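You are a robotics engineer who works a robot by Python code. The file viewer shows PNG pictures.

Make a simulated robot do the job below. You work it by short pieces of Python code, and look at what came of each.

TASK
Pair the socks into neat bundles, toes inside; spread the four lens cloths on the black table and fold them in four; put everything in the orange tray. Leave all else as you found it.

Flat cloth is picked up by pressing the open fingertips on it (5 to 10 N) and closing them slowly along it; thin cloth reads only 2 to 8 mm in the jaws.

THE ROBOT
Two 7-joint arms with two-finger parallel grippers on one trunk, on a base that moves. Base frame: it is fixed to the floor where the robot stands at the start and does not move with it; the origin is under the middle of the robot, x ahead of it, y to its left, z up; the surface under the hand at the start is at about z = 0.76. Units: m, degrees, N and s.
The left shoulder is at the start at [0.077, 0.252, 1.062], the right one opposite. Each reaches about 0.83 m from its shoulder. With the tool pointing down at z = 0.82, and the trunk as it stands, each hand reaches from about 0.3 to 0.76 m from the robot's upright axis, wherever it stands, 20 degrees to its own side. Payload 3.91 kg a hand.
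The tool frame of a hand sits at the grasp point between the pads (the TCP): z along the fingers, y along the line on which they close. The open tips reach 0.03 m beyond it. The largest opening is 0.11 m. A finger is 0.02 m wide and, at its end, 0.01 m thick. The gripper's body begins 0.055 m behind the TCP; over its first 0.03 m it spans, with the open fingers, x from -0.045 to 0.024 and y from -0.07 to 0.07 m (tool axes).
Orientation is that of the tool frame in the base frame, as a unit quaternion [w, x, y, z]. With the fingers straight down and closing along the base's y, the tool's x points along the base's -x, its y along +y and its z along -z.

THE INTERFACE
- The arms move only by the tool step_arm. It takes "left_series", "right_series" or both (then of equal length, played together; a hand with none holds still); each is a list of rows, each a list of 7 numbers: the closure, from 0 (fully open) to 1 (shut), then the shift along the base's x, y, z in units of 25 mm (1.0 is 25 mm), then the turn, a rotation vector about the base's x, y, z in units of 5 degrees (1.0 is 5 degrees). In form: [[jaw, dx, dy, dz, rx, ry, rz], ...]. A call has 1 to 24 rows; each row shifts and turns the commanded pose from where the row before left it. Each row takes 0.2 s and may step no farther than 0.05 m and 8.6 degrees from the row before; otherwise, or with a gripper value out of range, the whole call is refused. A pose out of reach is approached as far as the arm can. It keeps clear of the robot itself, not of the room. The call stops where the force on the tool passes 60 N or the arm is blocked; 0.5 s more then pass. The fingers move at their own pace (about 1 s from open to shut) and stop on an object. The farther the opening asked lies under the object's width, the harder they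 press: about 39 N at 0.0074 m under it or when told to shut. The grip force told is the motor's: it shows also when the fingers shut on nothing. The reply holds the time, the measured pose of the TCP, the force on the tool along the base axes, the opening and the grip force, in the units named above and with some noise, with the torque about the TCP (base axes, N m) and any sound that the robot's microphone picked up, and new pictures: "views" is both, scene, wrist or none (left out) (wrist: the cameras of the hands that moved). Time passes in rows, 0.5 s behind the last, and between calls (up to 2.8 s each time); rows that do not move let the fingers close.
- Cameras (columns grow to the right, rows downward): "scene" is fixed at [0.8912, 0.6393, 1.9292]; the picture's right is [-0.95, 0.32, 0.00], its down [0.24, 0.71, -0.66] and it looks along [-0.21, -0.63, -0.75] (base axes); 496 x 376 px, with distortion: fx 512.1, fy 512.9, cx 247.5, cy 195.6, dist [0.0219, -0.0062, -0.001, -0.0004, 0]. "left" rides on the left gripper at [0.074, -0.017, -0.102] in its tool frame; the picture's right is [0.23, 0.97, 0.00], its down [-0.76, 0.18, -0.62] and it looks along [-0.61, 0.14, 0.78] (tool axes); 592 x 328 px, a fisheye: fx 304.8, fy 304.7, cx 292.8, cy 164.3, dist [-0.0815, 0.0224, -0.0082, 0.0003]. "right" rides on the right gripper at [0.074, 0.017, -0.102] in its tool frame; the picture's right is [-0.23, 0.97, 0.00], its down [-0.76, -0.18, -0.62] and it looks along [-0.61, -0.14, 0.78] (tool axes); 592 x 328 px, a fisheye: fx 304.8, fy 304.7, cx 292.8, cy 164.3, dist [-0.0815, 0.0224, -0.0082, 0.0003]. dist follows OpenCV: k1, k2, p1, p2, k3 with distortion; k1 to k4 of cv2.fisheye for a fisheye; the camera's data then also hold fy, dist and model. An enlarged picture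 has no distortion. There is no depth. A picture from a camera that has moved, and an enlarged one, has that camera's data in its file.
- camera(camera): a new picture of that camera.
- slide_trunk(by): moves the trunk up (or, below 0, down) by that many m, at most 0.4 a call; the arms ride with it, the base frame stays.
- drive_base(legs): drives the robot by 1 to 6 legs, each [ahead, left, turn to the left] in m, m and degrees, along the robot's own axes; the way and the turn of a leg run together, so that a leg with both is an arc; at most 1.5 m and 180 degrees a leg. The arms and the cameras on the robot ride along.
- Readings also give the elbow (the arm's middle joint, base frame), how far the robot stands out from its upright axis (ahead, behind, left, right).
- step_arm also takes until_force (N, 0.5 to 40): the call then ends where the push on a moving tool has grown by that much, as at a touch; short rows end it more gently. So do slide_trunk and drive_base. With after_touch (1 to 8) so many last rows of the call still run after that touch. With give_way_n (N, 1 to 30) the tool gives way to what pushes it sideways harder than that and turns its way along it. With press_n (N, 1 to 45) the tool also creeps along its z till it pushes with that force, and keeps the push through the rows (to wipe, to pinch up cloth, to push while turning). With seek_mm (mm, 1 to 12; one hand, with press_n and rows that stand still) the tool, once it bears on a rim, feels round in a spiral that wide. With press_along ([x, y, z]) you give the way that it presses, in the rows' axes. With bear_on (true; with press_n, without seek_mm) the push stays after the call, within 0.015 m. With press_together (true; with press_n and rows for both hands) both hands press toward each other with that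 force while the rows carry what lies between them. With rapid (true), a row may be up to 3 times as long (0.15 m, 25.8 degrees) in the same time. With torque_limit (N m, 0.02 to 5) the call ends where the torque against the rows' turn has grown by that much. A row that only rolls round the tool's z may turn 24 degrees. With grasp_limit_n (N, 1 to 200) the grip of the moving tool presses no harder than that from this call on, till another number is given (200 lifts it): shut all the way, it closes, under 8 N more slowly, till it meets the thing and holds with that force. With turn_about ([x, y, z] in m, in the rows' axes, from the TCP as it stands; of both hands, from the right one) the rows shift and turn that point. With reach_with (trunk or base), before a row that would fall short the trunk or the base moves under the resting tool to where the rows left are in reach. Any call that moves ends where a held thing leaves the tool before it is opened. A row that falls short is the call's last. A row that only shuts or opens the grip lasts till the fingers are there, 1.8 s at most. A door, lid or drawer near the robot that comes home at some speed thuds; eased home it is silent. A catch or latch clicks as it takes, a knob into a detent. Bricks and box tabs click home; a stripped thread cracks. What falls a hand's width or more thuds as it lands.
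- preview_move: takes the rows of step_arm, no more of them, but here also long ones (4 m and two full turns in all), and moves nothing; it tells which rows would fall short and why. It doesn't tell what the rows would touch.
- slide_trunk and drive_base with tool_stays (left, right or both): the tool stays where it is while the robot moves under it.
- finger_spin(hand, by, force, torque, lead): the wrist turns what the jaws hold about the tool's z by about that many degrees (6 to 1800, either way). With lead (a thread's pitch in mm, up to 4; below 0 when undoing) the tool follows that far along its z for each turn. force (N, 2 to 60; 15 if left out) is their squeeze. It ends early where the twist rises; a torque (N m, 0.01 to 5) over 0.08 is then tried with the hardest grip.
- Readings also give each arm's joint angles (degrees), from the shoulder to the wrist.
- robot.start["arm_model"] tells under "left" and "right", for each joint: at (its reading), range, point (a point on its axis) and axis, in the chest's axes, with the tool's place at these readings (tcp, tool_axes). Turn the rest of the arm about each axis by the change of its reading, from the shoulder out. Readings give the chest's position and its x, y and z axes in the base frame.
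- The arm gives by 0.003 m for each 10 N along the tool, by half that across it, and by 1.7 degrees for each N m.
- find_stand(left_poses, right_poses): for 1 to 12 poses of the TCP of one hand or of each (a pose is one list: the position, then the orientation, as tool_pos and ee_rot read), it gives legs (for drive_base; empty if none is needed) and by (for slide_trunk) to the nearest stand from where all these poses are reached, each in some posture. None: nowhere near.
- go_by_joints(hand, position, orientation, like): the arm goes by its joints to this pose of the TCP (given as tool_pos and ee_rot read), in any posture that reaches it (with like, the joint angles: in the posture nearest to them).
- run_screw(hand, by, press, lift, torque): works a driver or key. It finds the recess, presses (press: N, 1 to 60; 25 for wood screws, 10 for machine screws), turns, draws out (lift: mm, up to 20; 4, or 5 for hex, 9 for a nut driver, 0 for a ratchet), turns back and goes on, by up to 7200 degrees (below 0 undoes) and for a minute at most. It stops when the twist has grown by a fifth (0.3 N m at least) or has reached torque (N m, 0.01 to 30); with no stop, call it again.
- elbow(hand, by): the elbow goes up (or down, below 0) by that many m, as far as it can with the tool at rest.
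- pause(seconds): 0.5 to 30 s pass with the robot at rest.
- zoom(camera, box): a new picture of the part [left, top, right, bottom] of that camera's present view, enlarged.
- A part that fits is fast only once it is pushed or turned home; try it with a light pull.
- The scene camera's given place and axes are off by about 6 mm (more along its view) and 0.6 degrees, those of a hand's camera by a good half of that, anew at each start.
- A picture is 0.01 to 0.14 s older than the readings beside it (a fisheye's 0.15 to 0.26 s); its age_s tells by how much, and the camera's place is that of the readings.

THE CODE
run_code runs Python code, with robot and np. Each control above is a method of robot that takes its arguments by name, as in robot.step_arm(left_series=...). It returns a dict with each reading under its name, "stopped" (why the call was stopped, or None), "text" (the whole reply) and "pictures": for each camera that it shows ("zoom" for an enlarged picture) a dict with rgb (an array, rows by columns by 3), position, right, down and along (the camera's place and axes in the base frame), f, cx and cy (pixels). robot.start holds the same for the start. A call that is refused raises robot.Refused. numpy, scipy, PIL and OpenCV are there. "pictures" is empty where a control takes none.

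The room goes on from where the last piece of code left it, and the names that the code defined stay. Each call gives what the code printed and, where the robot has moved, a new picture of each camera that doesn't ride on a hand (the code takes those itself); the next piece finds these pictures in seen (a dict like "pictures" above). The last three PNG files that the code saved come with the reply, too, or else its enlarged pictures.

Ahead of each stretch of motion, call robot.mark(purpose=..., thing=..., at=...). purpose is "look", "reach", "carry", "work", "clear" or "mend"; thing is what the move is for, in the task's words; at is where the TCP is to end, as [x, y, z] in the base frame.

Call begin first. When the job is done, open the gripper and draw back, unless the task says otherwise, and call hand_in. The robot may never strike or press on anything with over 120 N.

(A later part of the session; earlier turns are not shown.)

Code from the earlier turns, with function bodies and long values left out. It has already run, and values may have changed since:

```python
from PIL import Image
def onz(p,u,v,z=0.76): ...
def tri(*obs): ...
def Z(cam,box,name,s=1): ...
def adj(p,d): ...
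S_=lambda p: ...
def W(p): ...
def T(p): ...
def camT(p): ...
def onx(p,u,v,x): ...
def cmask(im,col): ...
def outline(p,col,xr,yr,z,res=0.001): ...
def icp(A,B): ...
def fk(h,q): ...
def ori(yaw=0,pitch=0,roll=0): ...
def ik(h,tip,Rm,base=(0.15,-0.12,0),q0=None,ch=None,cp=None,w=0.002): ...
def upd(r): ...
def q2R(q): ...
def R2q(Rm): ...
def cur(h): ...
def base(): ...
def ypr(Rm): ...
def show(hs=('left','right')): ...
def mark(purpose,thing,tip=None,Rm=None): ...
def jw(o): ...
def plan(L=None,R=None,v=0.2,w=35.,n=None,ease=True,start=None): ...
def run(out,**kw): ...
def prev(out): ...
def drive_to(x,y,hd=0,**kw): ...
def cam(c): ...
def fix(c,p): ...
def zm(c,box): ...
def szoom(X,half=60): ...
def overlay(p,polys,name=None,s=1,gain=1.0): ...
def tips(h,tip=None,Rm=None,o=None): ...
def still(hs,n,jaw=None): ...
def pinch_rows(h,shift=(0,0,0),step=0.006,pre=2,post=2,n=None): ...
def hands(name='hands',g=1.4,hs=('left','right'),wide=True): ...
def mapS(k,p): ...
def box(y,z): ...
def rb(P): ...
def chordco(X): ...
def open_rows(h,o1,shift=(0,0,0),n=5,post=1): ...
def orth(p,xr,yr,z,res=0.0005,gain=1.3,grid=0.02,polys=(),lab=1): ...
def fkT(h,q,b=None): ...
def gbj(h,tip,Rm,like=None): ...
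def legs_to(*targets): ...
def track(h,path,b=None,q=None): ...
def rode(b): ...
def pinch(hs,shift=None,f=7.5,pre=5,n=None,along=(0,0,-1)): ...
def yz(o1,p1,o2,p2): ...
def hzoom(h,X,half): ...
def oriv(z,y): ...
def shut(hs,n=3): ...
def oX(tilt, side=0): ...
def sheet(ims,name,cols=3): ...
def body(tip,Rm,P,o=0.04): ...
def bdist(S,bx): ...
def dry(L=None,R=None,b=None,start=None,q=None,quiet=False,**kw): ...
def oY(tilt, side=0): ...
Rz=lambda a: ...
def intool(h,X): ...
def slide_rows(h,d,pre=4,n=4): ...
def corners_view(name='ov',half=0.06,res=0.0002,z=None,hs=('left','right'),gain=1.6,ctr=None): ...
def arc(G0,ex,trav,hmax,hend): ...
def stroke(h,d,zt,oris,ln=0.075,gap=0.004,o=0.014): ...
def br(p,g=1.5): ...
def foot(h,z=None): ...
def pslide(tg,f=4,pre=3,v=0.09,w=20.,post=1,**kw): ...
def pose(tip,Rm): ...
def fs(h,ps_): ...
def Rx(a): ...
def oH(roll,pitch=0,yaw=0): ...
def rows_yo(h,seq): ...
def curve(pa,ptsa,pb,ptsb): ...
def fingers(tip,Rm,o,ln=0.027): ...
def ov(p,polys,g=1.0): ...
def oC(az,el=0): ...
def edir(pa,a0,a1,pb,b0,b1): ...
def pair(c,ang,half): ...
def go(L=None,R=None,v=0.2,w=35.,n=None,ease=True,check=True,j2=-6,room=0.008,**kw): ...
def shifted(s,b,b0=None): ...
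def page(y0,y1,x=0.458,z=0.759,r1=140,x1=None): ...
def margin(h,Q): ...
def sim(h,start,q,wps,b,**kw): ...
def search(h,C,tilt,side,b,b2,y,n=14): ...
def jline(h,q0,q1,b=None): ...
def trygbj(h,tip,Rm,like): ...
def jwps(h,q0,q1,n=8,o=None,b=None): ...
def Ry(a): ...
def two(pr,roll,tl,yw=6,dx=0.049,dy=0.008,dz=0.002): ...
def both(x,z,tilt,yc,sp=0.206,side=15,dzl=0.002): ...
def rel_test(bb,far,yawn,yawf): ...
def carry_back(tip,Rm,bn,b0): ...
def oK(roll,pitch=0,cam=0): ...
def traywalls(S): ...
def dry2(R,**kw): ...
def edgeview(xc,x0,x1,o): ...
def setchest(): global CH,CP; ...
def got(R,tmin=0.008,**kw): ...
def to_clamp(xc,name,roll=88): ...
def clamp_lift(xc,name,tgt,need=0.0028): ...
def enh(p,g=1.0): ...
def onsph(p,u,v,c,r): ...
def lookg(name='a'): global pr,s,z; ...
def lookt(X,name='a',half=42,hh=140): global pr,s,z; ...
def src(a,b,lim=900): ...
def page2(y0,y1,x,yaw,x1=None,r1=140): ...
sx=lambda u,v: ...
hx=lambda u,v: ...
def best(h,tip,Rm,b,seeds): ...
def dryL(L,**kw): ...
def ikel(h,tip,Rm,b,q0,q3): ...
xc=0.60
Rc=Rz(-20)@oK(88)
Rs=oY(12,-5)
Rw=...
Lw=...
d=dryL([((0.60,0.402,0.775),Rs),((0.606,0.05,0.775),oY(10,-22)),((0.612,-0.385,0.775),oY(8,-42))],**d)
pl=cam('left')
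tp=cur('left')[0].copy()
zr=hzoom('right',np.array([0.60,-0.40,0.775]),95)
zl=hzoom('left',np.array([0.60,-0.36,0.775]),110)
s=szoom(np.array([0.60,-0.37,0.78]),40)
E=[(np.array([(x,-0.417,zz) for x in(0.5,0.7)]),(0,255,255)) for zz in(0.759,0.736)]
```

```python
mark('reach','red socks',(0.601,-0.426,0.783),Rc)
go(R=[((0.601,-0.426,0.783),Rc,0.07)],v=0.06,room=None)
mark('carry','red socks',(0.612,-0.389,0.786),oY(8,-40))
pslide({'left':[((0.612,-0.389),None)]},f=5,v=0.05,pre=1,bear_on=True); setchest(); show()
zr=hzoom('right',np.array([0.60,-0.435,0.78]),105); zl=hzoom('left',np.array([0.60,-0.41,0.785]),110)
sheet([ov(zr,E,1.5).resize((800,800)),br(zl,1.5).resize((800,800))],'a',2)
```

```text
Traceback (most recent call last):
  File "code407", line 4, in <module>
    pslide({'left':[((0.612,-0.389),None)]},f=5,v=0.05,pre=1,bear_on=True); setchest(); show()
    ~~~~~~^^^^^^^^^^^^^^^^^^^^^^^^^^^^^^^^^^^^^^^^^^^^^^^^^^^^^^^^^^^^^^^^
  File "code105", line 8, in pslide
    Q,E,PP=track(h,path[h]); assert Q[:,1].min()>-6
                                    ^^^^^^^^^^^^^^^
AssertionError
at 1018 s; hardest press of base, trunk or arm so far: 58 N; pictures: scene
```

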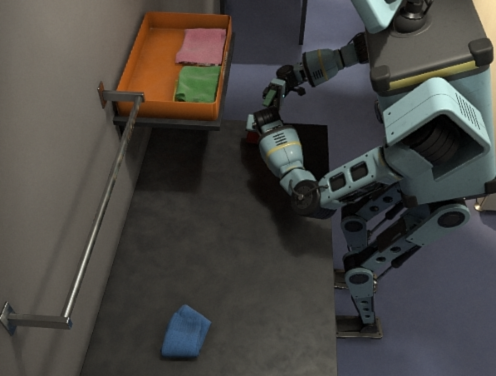

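```python
tp=cur('left')[0]
for tl,sd in((8,-40),(12,-44),(14,-47),(18,-45)):
    out,path=plan([((0.612,-0.389,tp[2]),oY(tl,sd))],None,v=0.05); Q,E_,PP=track('left',path['left']); print(tl,sd,Q[-1].round(),PP[-1,5].round(3))
pslide({'left':[((0.612,-0.389),oY(13,-46))]},f=5,v=0.05,pre=1,bear_on=True); setchest(); show()
zr=hzoom('right',np.array([0.60,-0.435,0.78]),105); zl=hzoom('left',np.array([0.60,-0.41,0.785]),110)
sheet([ov(zr,E,1.5).resize((800,800)),br(zl,1.5).resize((800,800))],'a',2)
```

```text
8 -40 [ 63.  -8. -67.  73.  46. -57. -29.] [ 0.589 -0.248  0.954]
12 -44 [ 61.  -5. -67.  76.  44. -52. -31.] [ 0.579 -0.236  0.942]
14 -47 [ 60.  -4. -67.  77.  44. -48. -33.] [ 0.576 -0.228  0.932]
18 -45 [ 60.  -4. -69.  79.  37. -49. -30.] [ 0.564 -0.233  0.935]
t 1020.3 stopped None base [ 0.181 -0.151  0.164]
  left tip [ 0.6122 -0.3886  0.7872] ypr [-103.1   44.6   18.4] F [1.5 2.9 5.1] open 0.0024 grip 0.0 q [60, -5, -67, 76, 44, -50, -33] elb [0.44 0.05 0.93]
  right tip [ 0.601  -0.4259  0.7833] ypr [-19.8   0.   87.9] F [-0.1 -0.3  0.4] open 0.0702 grip 0.1 q [21, 44, -19, 76, 143, -68, -25] elb [ 0.25 -0.63  0.93]
  > left joints allow a turn about the tool's z of: [280.0, -60.0]
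  > hardest press of base, trunk or arm so far: 58 N
  > stops so far: 1
at 1021 s; hardest press of base, trunk or arm so far: 58 N; pictures: scene, a.png
```

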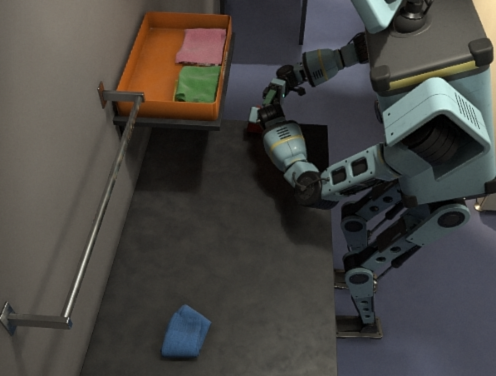

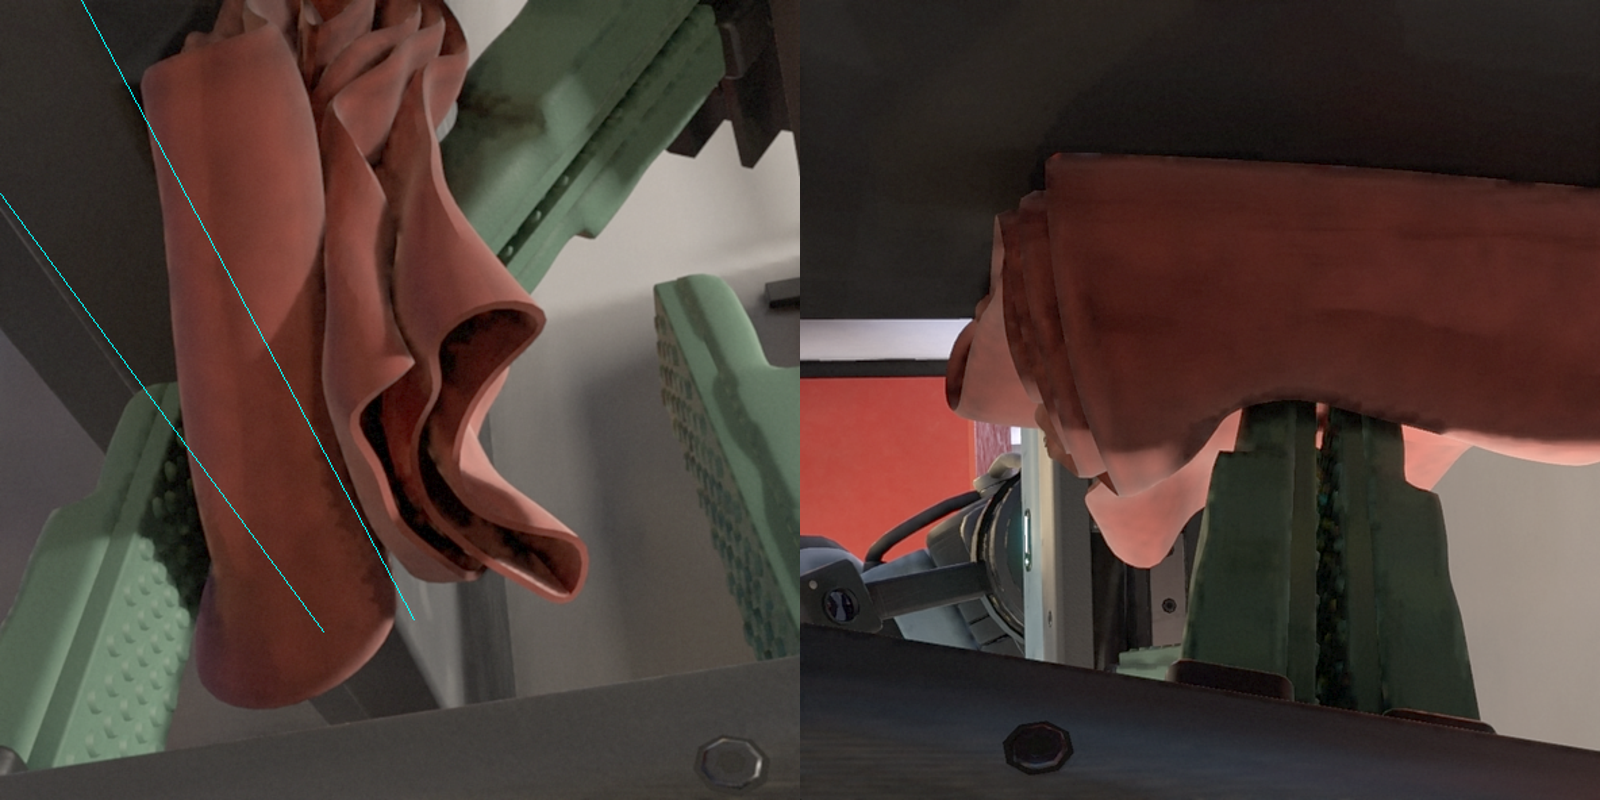

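```python
k=592/800
for nm,uv,xs in(('upper cuff near',(540,315),(0.575,0.58,0.585)),('upper cuff mid',(455,460),(0.595,0.60,0.605)),('upper cuff far',(580,595),(0.63,0.635)),('lower cuff near',(355,420),(0.575,0.58,0.585)),('lower cuff mid',(390,510),(0.595,0.6,0.605)),('crease bottom',(205,540),(0.59,0.6))):
    print(nm,[onx(zr,uv[0]*k,uv[1]*k,x).round(3).tolist() for x in xs])
print('tri near corner',tri((zr,543*k,320*k),(zl,(1150-800)*k,565*k)))
```

```text
upper cuff near [[0.575, -0.442, 0.802], [0.58, -0.437, 0.802], [0.585, -0.433, 0.802]]
upper cuff mid [[0.595, -0.446, 0.788], [0.6, -0.443, 0.787], [0.605, -0.439, 0.786]]
upper cuff far [[0.63, -0.451, 0.801], [0.635, -0.449, 0.8]]
lower cuff near [[0.575, -0.452, 0.779], [0.58, -0.448, 0.778], [0.585, -0.444, 0.776]]
lower cuff mid [[0.595, -0.452, 0.778], [0.6, -0.449, 0.777], [0.605, -0.446, 0.776]]
crease bottom [[0.59, -0.456, 0.755], [0.6, -0.449, 0.75]]
tri near corner (array([ 0.5836, -0.435 ,  0.8035]), [0.0015, 0.0015])
at 1021 s; hardest press of base, trunk or arm so far: 58 N; pictures: none, as the robot has not moved
```

```python
mark('reach','red socks',(0.601,-0.4255,0.767),Rc)
P=lambda z_:np.array([0.601,-0.4255,z_])
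run({'right':rows_yo('right',[(P(0.780),0.054),(P(0.776),0.038),(P(0.771),0.024),(P(0.7675),0),(P(0.7675),0),(P(0.7675),0),(P(0.7675),0),(P(0.7675),0)])},grasp_limit_n=18); show()
zr=hzoom('right',np.array([0.60,-0.435,0.775]),105); zl=hzoom('left',np.array([0.60,-0.41,0.785]),110)
sheet([br(zr,1.5).resize((800,800)),br(zl,1.5).resize((800,800))],'a',2)
```

```text
t 1022.6 stopped None base [ 0.181 -0.151  0.164]
  left tip [ 0.6122 -0.3888  0.7873] ypr [-103.2   44.7   18.5] F [1.6 2.8 5.2] open 0.0024 grip 0.0 q [60, -5, -67, 76, 44, -50, -33] elb [0.44 0.05 0.93]
  right tip [ 0.601  -0.4253  0.7672] ypr [-19.9   0.2  87.9] F [-0.4 -0.9  0.4] open 0.0305 grip 0.4 q [22, 42, -19, 72, 142, -70, -27] elb [ 0.26 -0.62  0.93]
  > right joints allow a turn about the tool's z of: [210.0, -160.0]
  > hardest press of base, trunk or arm so far: 58 N
  > stops so far: 1
at 1024 s; hardest press of base, trunk or arm so far: 58 N; pictures: scene, a.png
```

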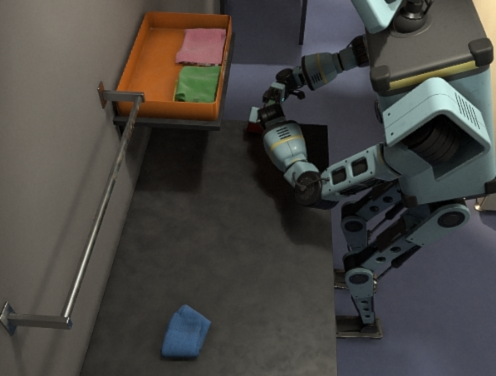

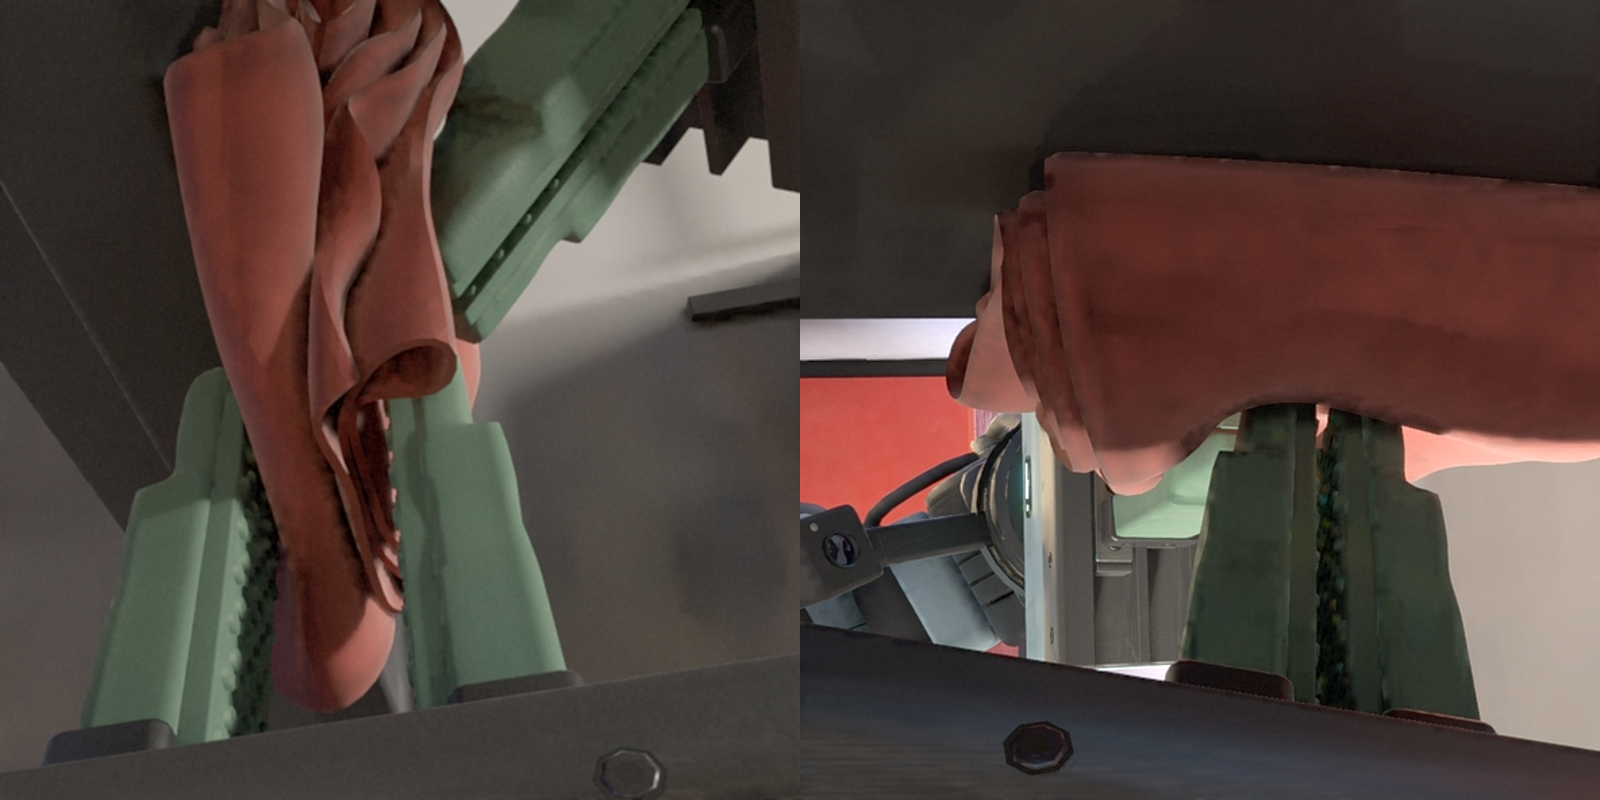

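```python
upd(robot.pause(seconds=0.5)); show(['right'])
zr=hzoom('right',np.array([0.60,-0.435,0.775]),105); br(zr,1.5).resize((800,800)).save('a.png')
```

```text
t 1024.4 stopped None base [ 0.181 -0.151  0.164]
  right tip [ 0.6007 -0.4256  0.7676] ypr [-19.8   0.4  87.9] F [-0.3 -0.5  0.7] open 0.0111 grip 16.4 q [22, 42, -19, 72, 142, -70, -27] elb [ 0.26 -0.62  0.93]
  > hardest press of base, trunk or arm so far: 58 N
  > stops so far: 1
at 1025 s; hardest press of base, trunk or arm so far: 58 N; pictures: scene, a.png
```

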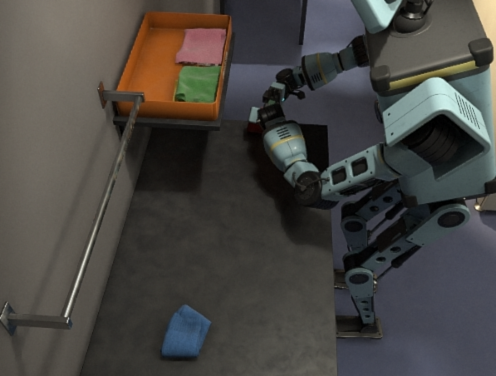

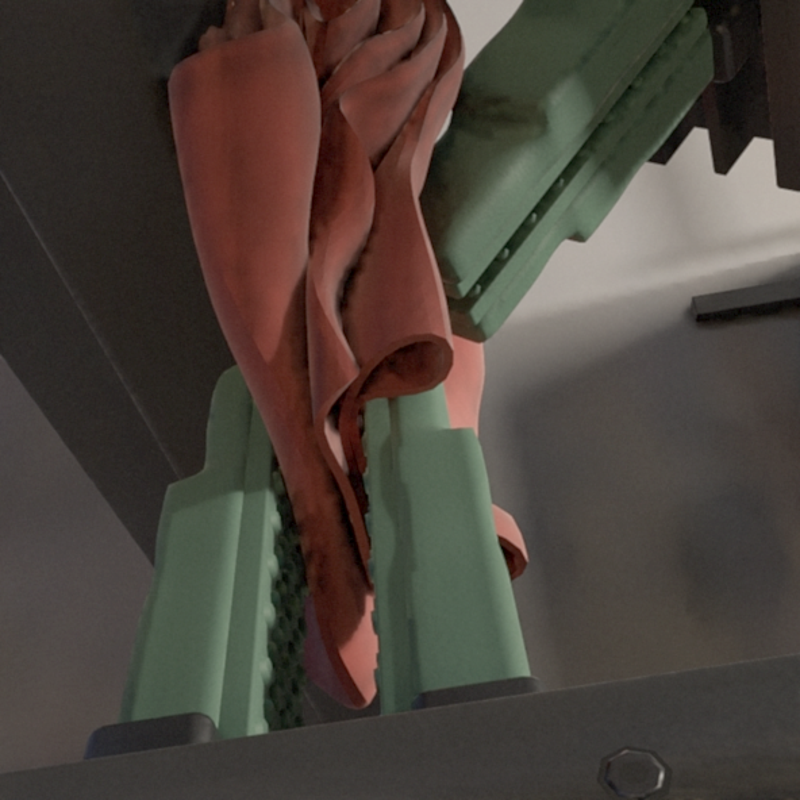

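```python
Y=Rz(-20); Rb=oY(22,-3)
mark('carry','red socks',(0.896,-0.163,1.083),Y@oK(46))
Lw=[((0.612,-0.365,0.82),oY(13,-44)),((0.61,-0.27,0.86),oY(13,-35)),((0.62,-0.05,0.89),oY(15,-20)),((0.70,0.25,0.89),oY(20,-8)),((0.745,0.405,0.84),Rb)]
Rw=[(None,None),(None,None),((0.598,-0.418,0.80),Y@oK(84)),((0.59,-0.395,0.85),Y@oK(74)),((0.585,-0.38,0.885),Y@oK(66))]
d=dry(L=Lw,R=Rw,v=0.25,w=40)
go(L=Lw,R=Rw,v=0.25,w=40,j2=-7); setchest(); show()
tp=cur('right')[0]; zr=hzoom('right',tp+[0,0.02,-0.03],130); s=szoom(tp+[0,0.02,-0.05],40); pl=cam('left')
sheet([br(zr,1.5),br(s,1.4).resize((783,592)),orth(pl,(0.65,0.85),(0.29,0.49),0.79,res=0.00034,gain=1.3,polys=foot('left'))],'a',3)
```

```text
left n 19 err 0.0001 min [60, -5, -67, 71, 43, -86, -91] max [67, 68, -44, 124, 75, -50, -20] elb [0.36 0.39 1.07] {'shelf': 0.043}
right n 19 err 0.0002 min [16, 42, -26, 72, 127, -70, -27] max [22, 70, -18, 116, 142, -36, 12] elb [ 0.26 -0.71  1.06] {}
   hand-hand 0.092
t 1029.0 stopped None base [ 0.181 -0.151  0.164]
  left tip [0.7451 0.4058 0.8391] ypr [-90.8   2.6  21.8] F [1.1 0.7 2.3] open 0.0024 grip 0.0 q [65, 63, -44, 71, 74, -64, -91] elb [0.36 0.39 1.07]
  right tip [ 0.5859 -0.3807  0.8842] ypr [-20.4  -0.4  66.3] F [-0.2 -0.4 -0.1] open 0.0111 grip 16.1 q [22, 70, -26, 116, 127, -36, 12] elb [ 0.26 -0.71  1.06]
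  > left joints allow a turn about the tool's z of: [80.0, -270.0]
  > right joints allow a turn about the tool's z of: [180.0, -200.0]
  > hardest press of base, trunk or arm so far: 58 N
  > stops so far: 1
at 1032 s; hardest press of base, trunk or arm so far: 58 N; pictures: scene, a.png
```

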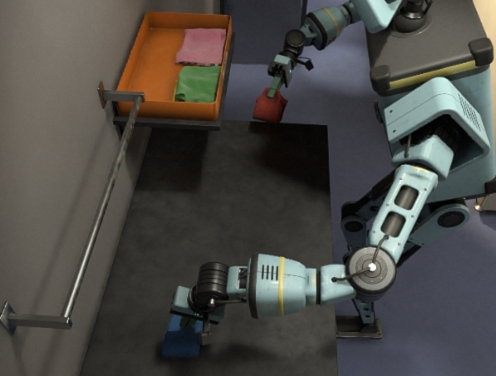

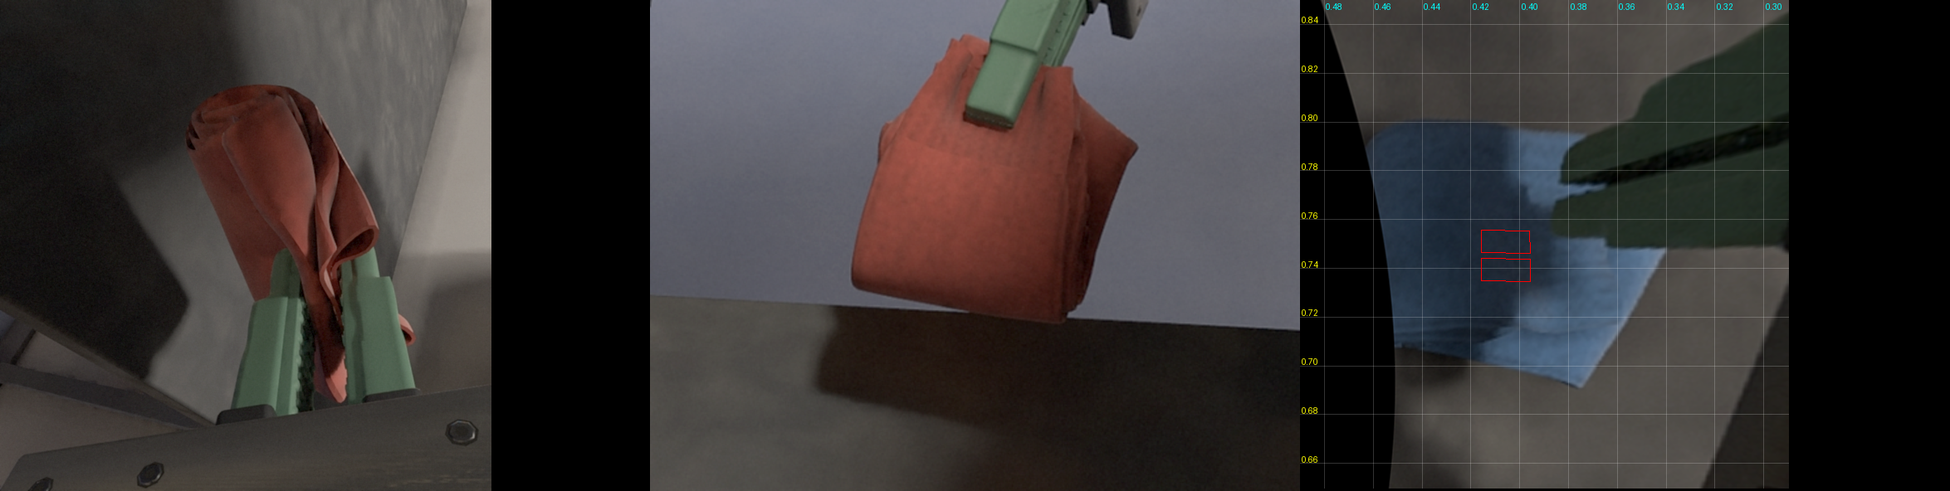

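```python
W1=[((0.572,-0.355,1.0),Y@oK(62)),((0.572,-0.325,1.15),Y@oK(58)),((0.66,-0.275,1.24),Y@oK(56)),((0.80,-0.205,1.23),Y@oK(55)),((0.888,-0.15,1.185),Y@oK(54,2))]
d=dry2(W1,v=0.18); d2=dry2([((0.892,-0.145,1.13),Y@oK(52,2)),((0.894,-0.163,1.085),Y@oK(48))],**d)
got(W1,v=0.18); show(['right'])
tp=cur('right')[0]; zr=hzoom('right',tp+[0,0.02,-0.05],140); s=szoom(tp+[0,0.0,-0.07],50)
sheet([br(zr,1.4),br(s,1.2).resize((783,592))],'a',2)
```

```text
right n 21 err 0.0001 min [22, 8, -49, 44, 91, -79, 12] max [111, 82, -22, 135, 127, -32, 87] elb [ 0.56 -0.43  1.19] {'shelf': 0.055}
   hand-hand 0.394
   tray 0.07 q [111, 8, -49, 44, 91, -73, 50]
right n 5 err 0.0001 min [104, 7, -52, 42, 89, -73, 46] max [111, 8, -49, 45, 91, -70, 50] elb [ 0.56 -0.43  1.16] {'shelf': -0.034, 'wall': 0.058}
   hand-hand 0.394
   tray 0.014 q [104, 8, -52, 42, 89, -72, 46]
t 1040.0 stopped None base [ 0.181 -0.151  0.164]
  right tip [ 0.8878 -0.1497  1.1854] ypr [-19.7   1.8  54. ] F [-0.1 -0.8  0.3] open 0.0111 grip 15.7 q [111, 7, -48, 43, 90, -74, 50] elb [ 0.56 -0.42  1.19]
  > right joints allow a turn about the tool's z of: [120.0, -220.0]
  > hardest press of base, trunk or arm so far: 58 N
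  > stops so far: 1
at 1041 s; hardest press of base, trunk or arm so far: 58 N; pictures: scene, a.png
```

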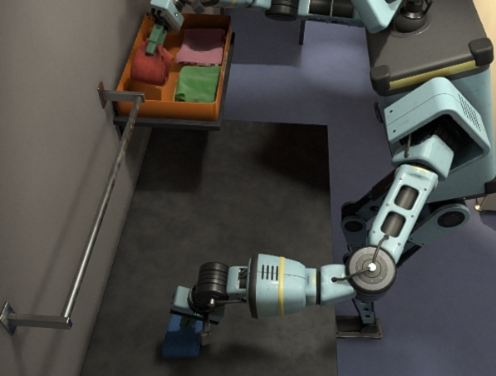

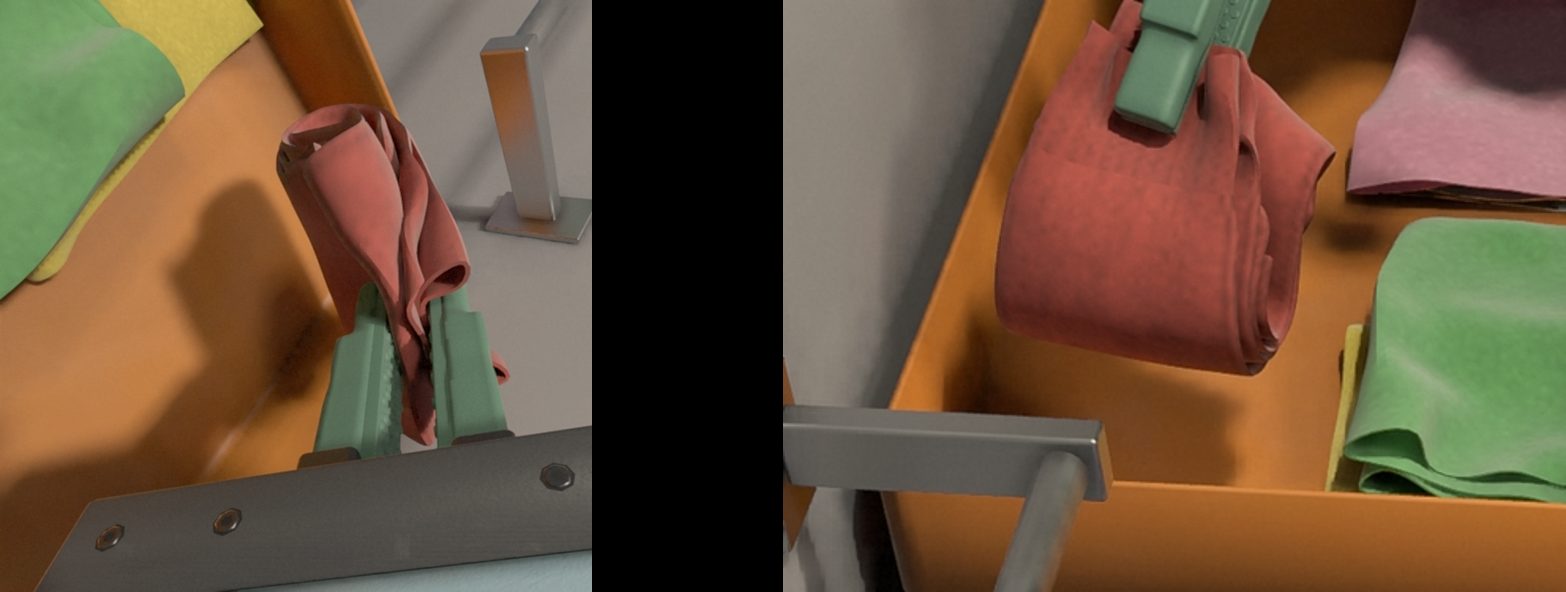

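```python
k=496/783; sx=lambda u,v:((u-783)*k,v*k)
X,e_=tri((zr,305,113),(s,*sx(1255,375))); print('near foot',X.round(3),e_)
print('near corner',tri((zr,320,155),(s,*sx(1334,152))))
for dz in(0,0.008): print('far foot',onz(s,*sx(1003,325),X[2]+dz).round(3))
print('tip in scene',onz(s,*sx(1145,125),1.19).round(3))
rim=np.array([(0.965,-0.3,1.121),(0.965,-0.06,1.121),(0.8,-0.06,1.121)]); ov(zr,[(rim,(0,255,255)),(rim-[0,0,0.058],(0,0,255))],1.4).resize((888,888)).save('a.png')
```

```text
near foot [ 0.853 -0.104  1.122] [0.0014, 0.0014]
near corner (array([ 0.8315, -0.1489,  1.179 ]), [0.0039, 0.0039])
far foot [ 0.94  -0.122  1.122]
far foot [ 0.936 -0.112  1.13 ]
tip in scene [ 0.886 -0.139  1.19 ]
at 1041 s; hardest press of base, trunk or arm so far: 58 N; pictures: a.png
```

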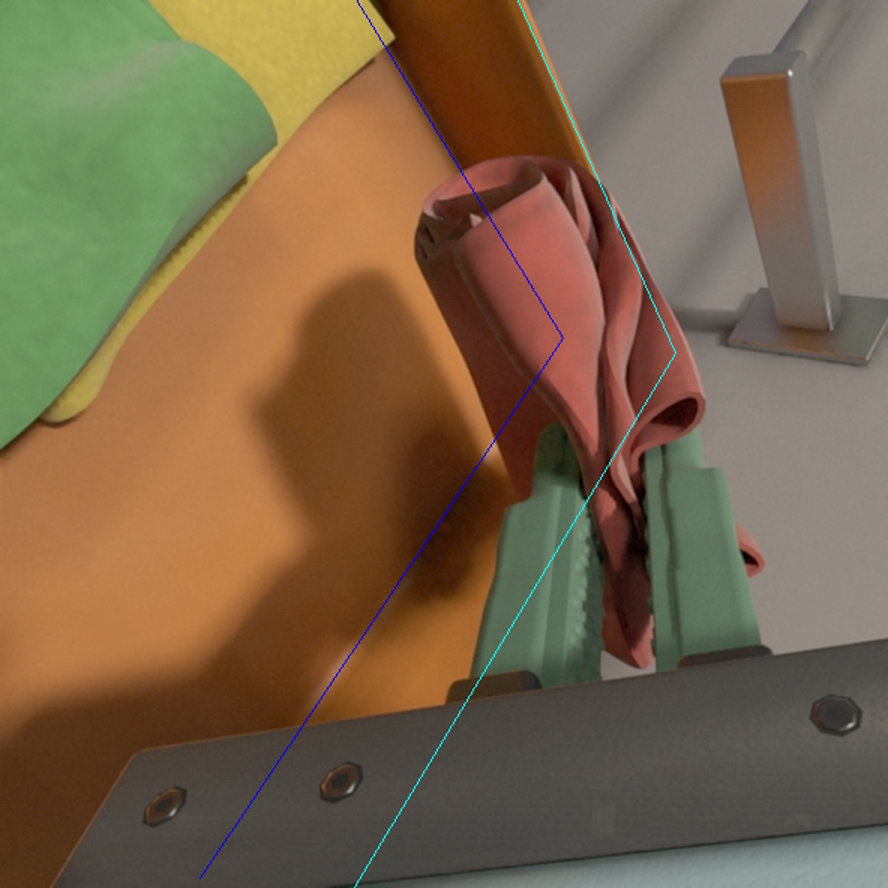

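```python
xs=0.901
W2=[((xs-0.002,-0.135,1.145),Y@oK(53,5)),((xs,-0.138,1.125),Y@oK(50,6)),((xs,-0.153,1.10),Y@oK(42,7)),((xs,-0.162,1.088),Y@oK(35,8))]
d=dry2(W2,v=0.07)
d=dry2([((xs,-0.163,1.079),Y@oK(33,8)),((xs-0.018,-0.19,1.13),Y@oK(33,12)),((0.84,-0.21,1.175),Y@oK(35,12))],**d)
got(W2,v=0.07,w=25); show(['right'])
tp=cur('right')[0]; zr=hzoom('right',tp+[0,0.02,-0.01],130); s=szoom(np.array([0.88,-0.16,1.08]),40)
sheet([br(zr,1.4),br(s,1.2).resize((783,592))],'a',2)
```

```text
right n 10 err 0.0002 min [107, 3, -59, 36, 80, -75, 46] max [111, 7, -48, 43, 90, -69, 49] elb [ 0.56 -0.39  1.19] {'shelf': -0.014, 'wall': 0.057}
   hand-hand 0.394
   tray 0.039 q [111, 3, -59, 36, 80, -75, 47]
right n 6 err 0.0001 min [111, 2, -60, 35, 79, -84, 47] max [113, 18, -57, 67, 81, -75, 62] elb [ 0.55 -0.48  1.2 ] {'shelf': -0.014, 'wall': 0.056}
   hand-hand 0.394
   tray 0.035 q [113, 18, -57, 67, 81, -84, 62]
t 1043.4 stopped None base [ 0.181 -0.151  0.164]
  right tip [ 0.9015 -0.1618  1.0879] ypr [-20.    8.4  34.8] F [-0.2 -0.3  0.7] open 0.0111 grip 15.4 q [111, 3, -60, 37, 81, -75, 48] elb [ 0.56 -0.4   1.19]
  > right joints allow a turn about the tool's z of: [120.0, -220.0]
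  > hardest press of base, trunk or arm so far: 58 N
  > stops so far: 1
at 1043 s; hardest press of base, trunk or arm so far: 58 N; pictures: scene, a.png
```

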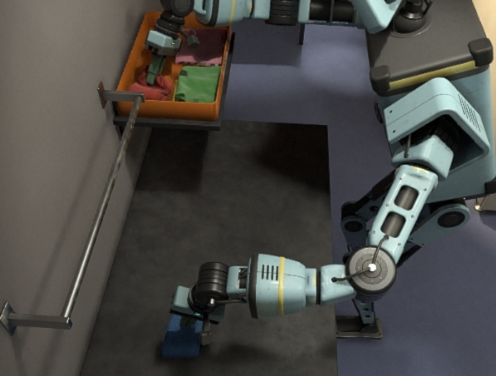

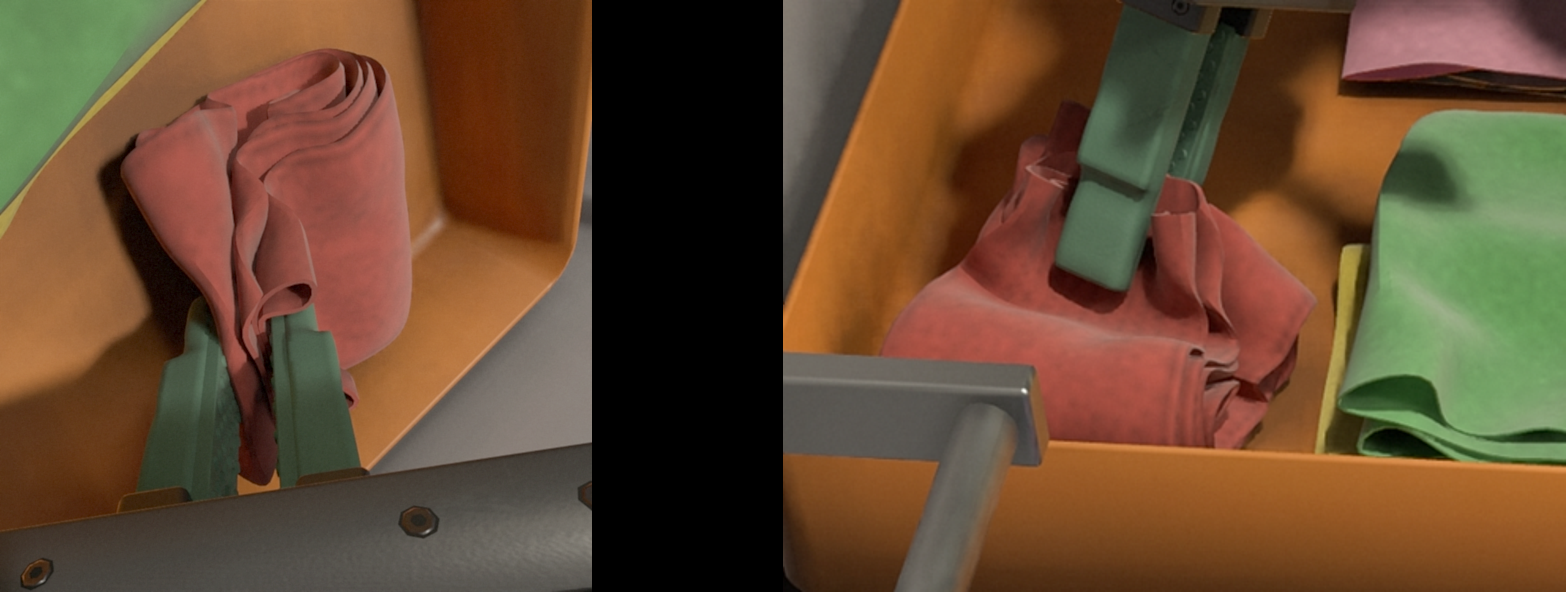

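```python
Rr=Y@oK(33,8); e0=np.array([0.901,-0.165,1.084]); a=Rr[:,2]
got([(e0,Rr)],v=0.03)
mark('clear','red socks',(0.83,-0.22,1.18),Y@oK(35,12))
run({'right':rows_yo('right',[(e0,0.024)]*4)},grasp_limit_n=200); show(['right'])
got([(e0-0.02*a+[0,-0.002,0],Y@oK(31,9),0.024),(e0-0.055*a+[0,-0.004,0.004],Y@oK(30,12),0.024),((0.83,-0.22,1.18),Y@oK(33,12),0.024)],v=0.08,w=25); show(['right'])
zr=hzoom('right',np.array([0.90,-0.14,1.08]),110); s=szoom(np.array([0.88,-0.18,1.08]),45)
sheet([br(zr,1.4),br(s,1.2).resize((783,592))],'a',2)
```

```text
t 1045.6 stopped None base [ 0.181 -0.151  0.164]
  right tip [ 0.9011 -0.1645  1.0838] ypr [-19.7   7.8  33. ] F [-0.2 -0.4  0.2] open 0.024 grip 0.0 q [112, 2, -60, 34, 81, -76, 46] elb [ 0.56 -0.39  1.19]
  > right joints allow a turn about the tool's z of: [120.0, -220.0]
  > hardest press of base, trunk or arm so far: 58 N
  > stops so far: 1
t 1048.1 stopped None base [ 0.181 -0.151  0.164]
  right tip [ 0.8297 -0.221   1.1803] ypr [-20.1  12.2  32.9] F [ 0.5 -0.3  0.1] open 0.024 grip 0.1 q [114, 20, -58, 69, 82, -86, 64] elb [ 0.55 -0.49  1.21]
  > right joints allow a turn about the tool's z of: [110.0, -230.0]
  > hardest press of base, trunk or arm so far: 58 N
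  > stops so far: 1
at 1048 s; hardest press of base, trunk or arm so far: 58 N; pictures: scene, a.png
```

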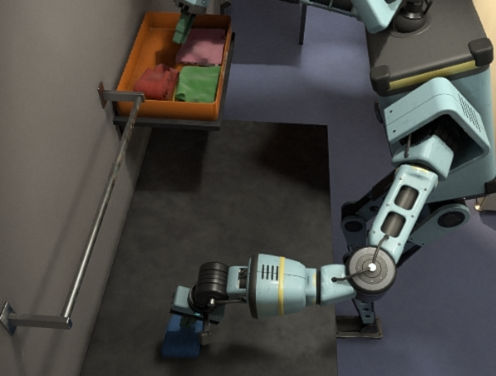

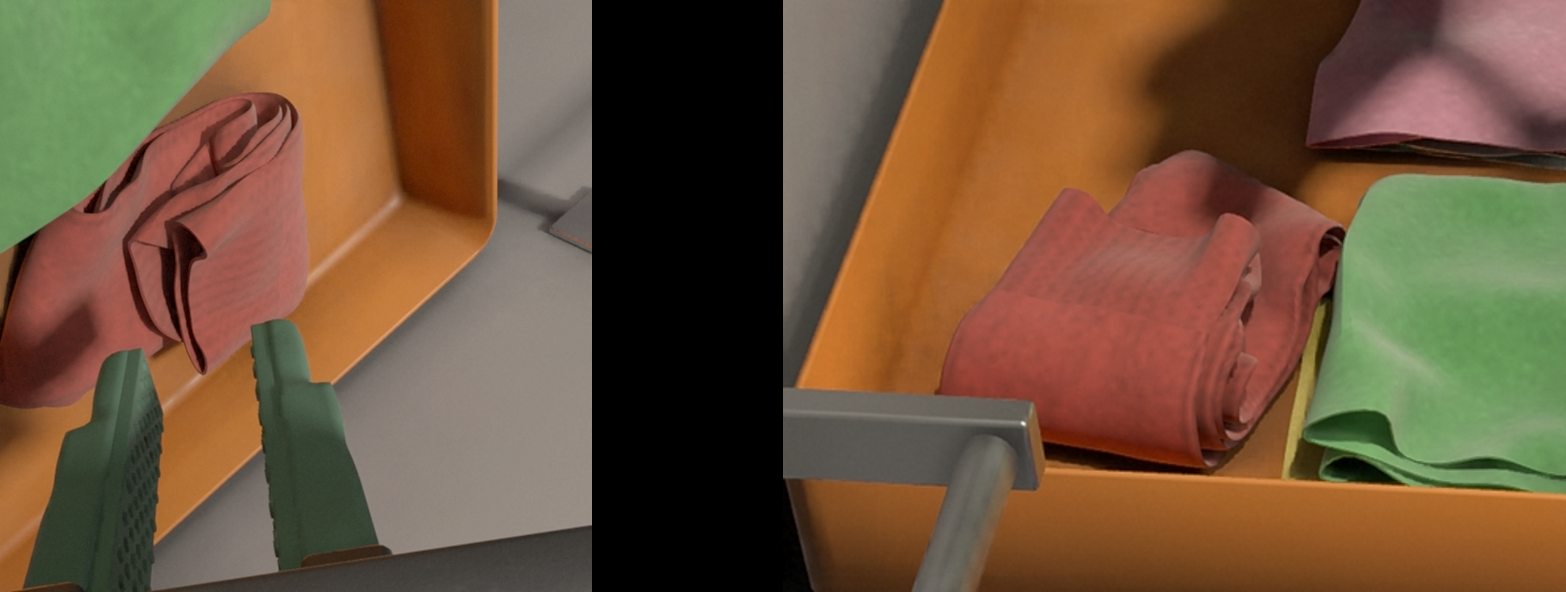

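```python
s=szoom(np.array([0.89,-0.19,1.08]),30); zr=hzoom('right',np.array([0.89,-0.17,1.08]),75)
sheet([orth(s,(0.80,0.98),(-0.30,-0.08),1.078,res=0.00025,gain=1.2),br(zr,1.4).resize((720,720),Image.LANCZOS)],'a',2)
br(s,1.2).resize((992,752),Image.LANCZOS).save('b.png')
```

```text
at 1048 s; hardest press of base, trunk or arm so far: 58 N; pictures: a.png, b.png
```

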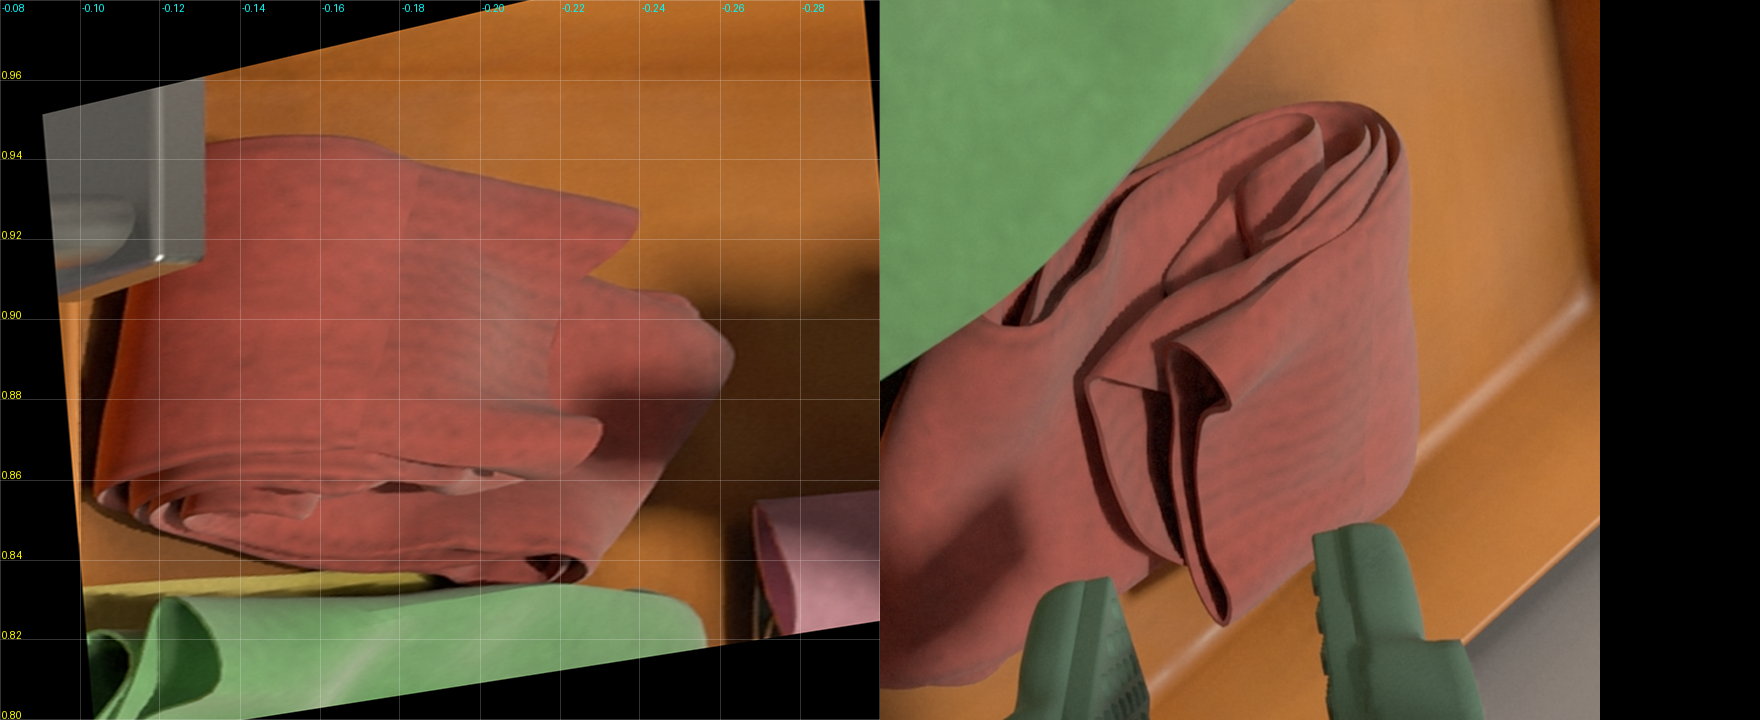

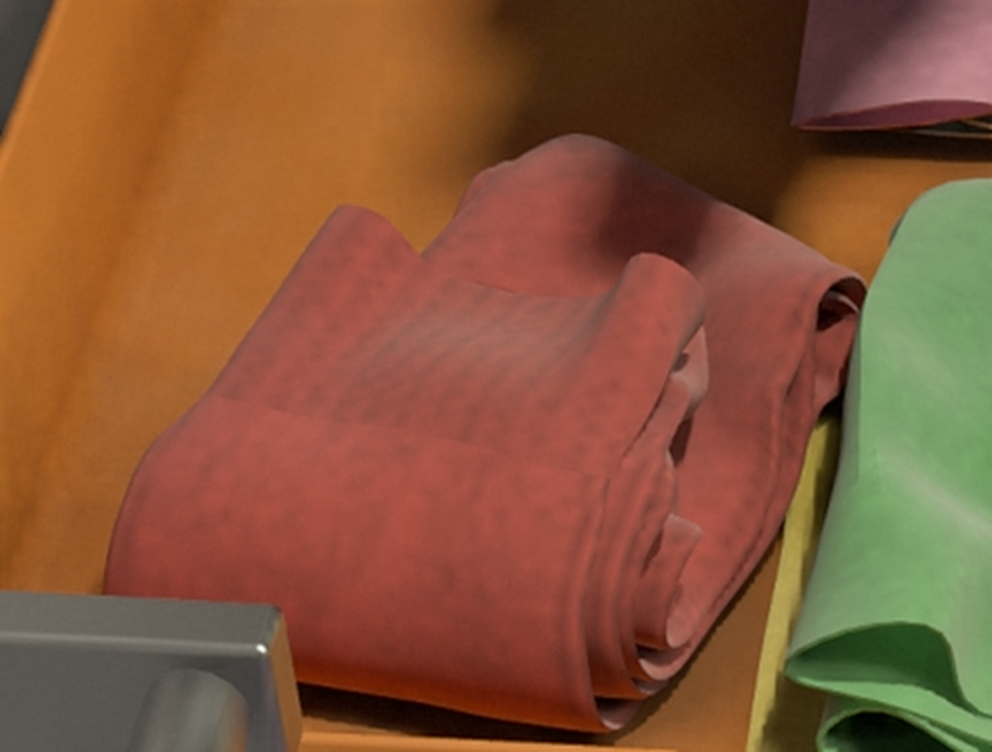

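```python
show()
ps=cam('scene'); pl=cam('left'); pr=cam('right')
Image.fromarray(ps['rgb']).resize((992,752),Image.LANCZOS).save('a.png')
sheet([Image.fromarray(pl['rgb']).resize((1184,656),Image.LANCZOS),Image.fromarray(pr['rgb']).resize((1184,656),Image.LANCZOS)],'b.png',1)
zt=szoom([0.84,-0.26,1.08],85)
orth(zt,(0.68,1.0),(-0.50,-0.02),1.09,res=0.0005).save('c.png')
```

```text
t 1048.1 stopped None base [ 0.181 -0.151  0.164]
  left tip [0.7451 0.4051 0.8388] ypr [-90.8   2.7  21.8] F [1.2 0.4 2.3] open 0.0024 grip 0.0 q [65, 63, -44, 71, 74, -64, -91] elb [0.36 0.39 1.07]
  right tip [ 0.8297 -0.221   1.1803] ypr [-20.1  12.2  32.9] F [ 0.5 -0.3  0.1] open 0.024 grip 0.1 q [114, 20, -58, 69, 82, -86, 64] elb [ 0.55 -0.49  1.21]
  > right joints allow a turn about the tool's z of: [110.0, -230.0]
  > hardest press of base, trunk or arm so far: 58 N
  > stops so far: 1
at 1048 s; hardest press of base, trunk or arm so far: 58 N; pictures: a.png, b.png.png, c.png
```

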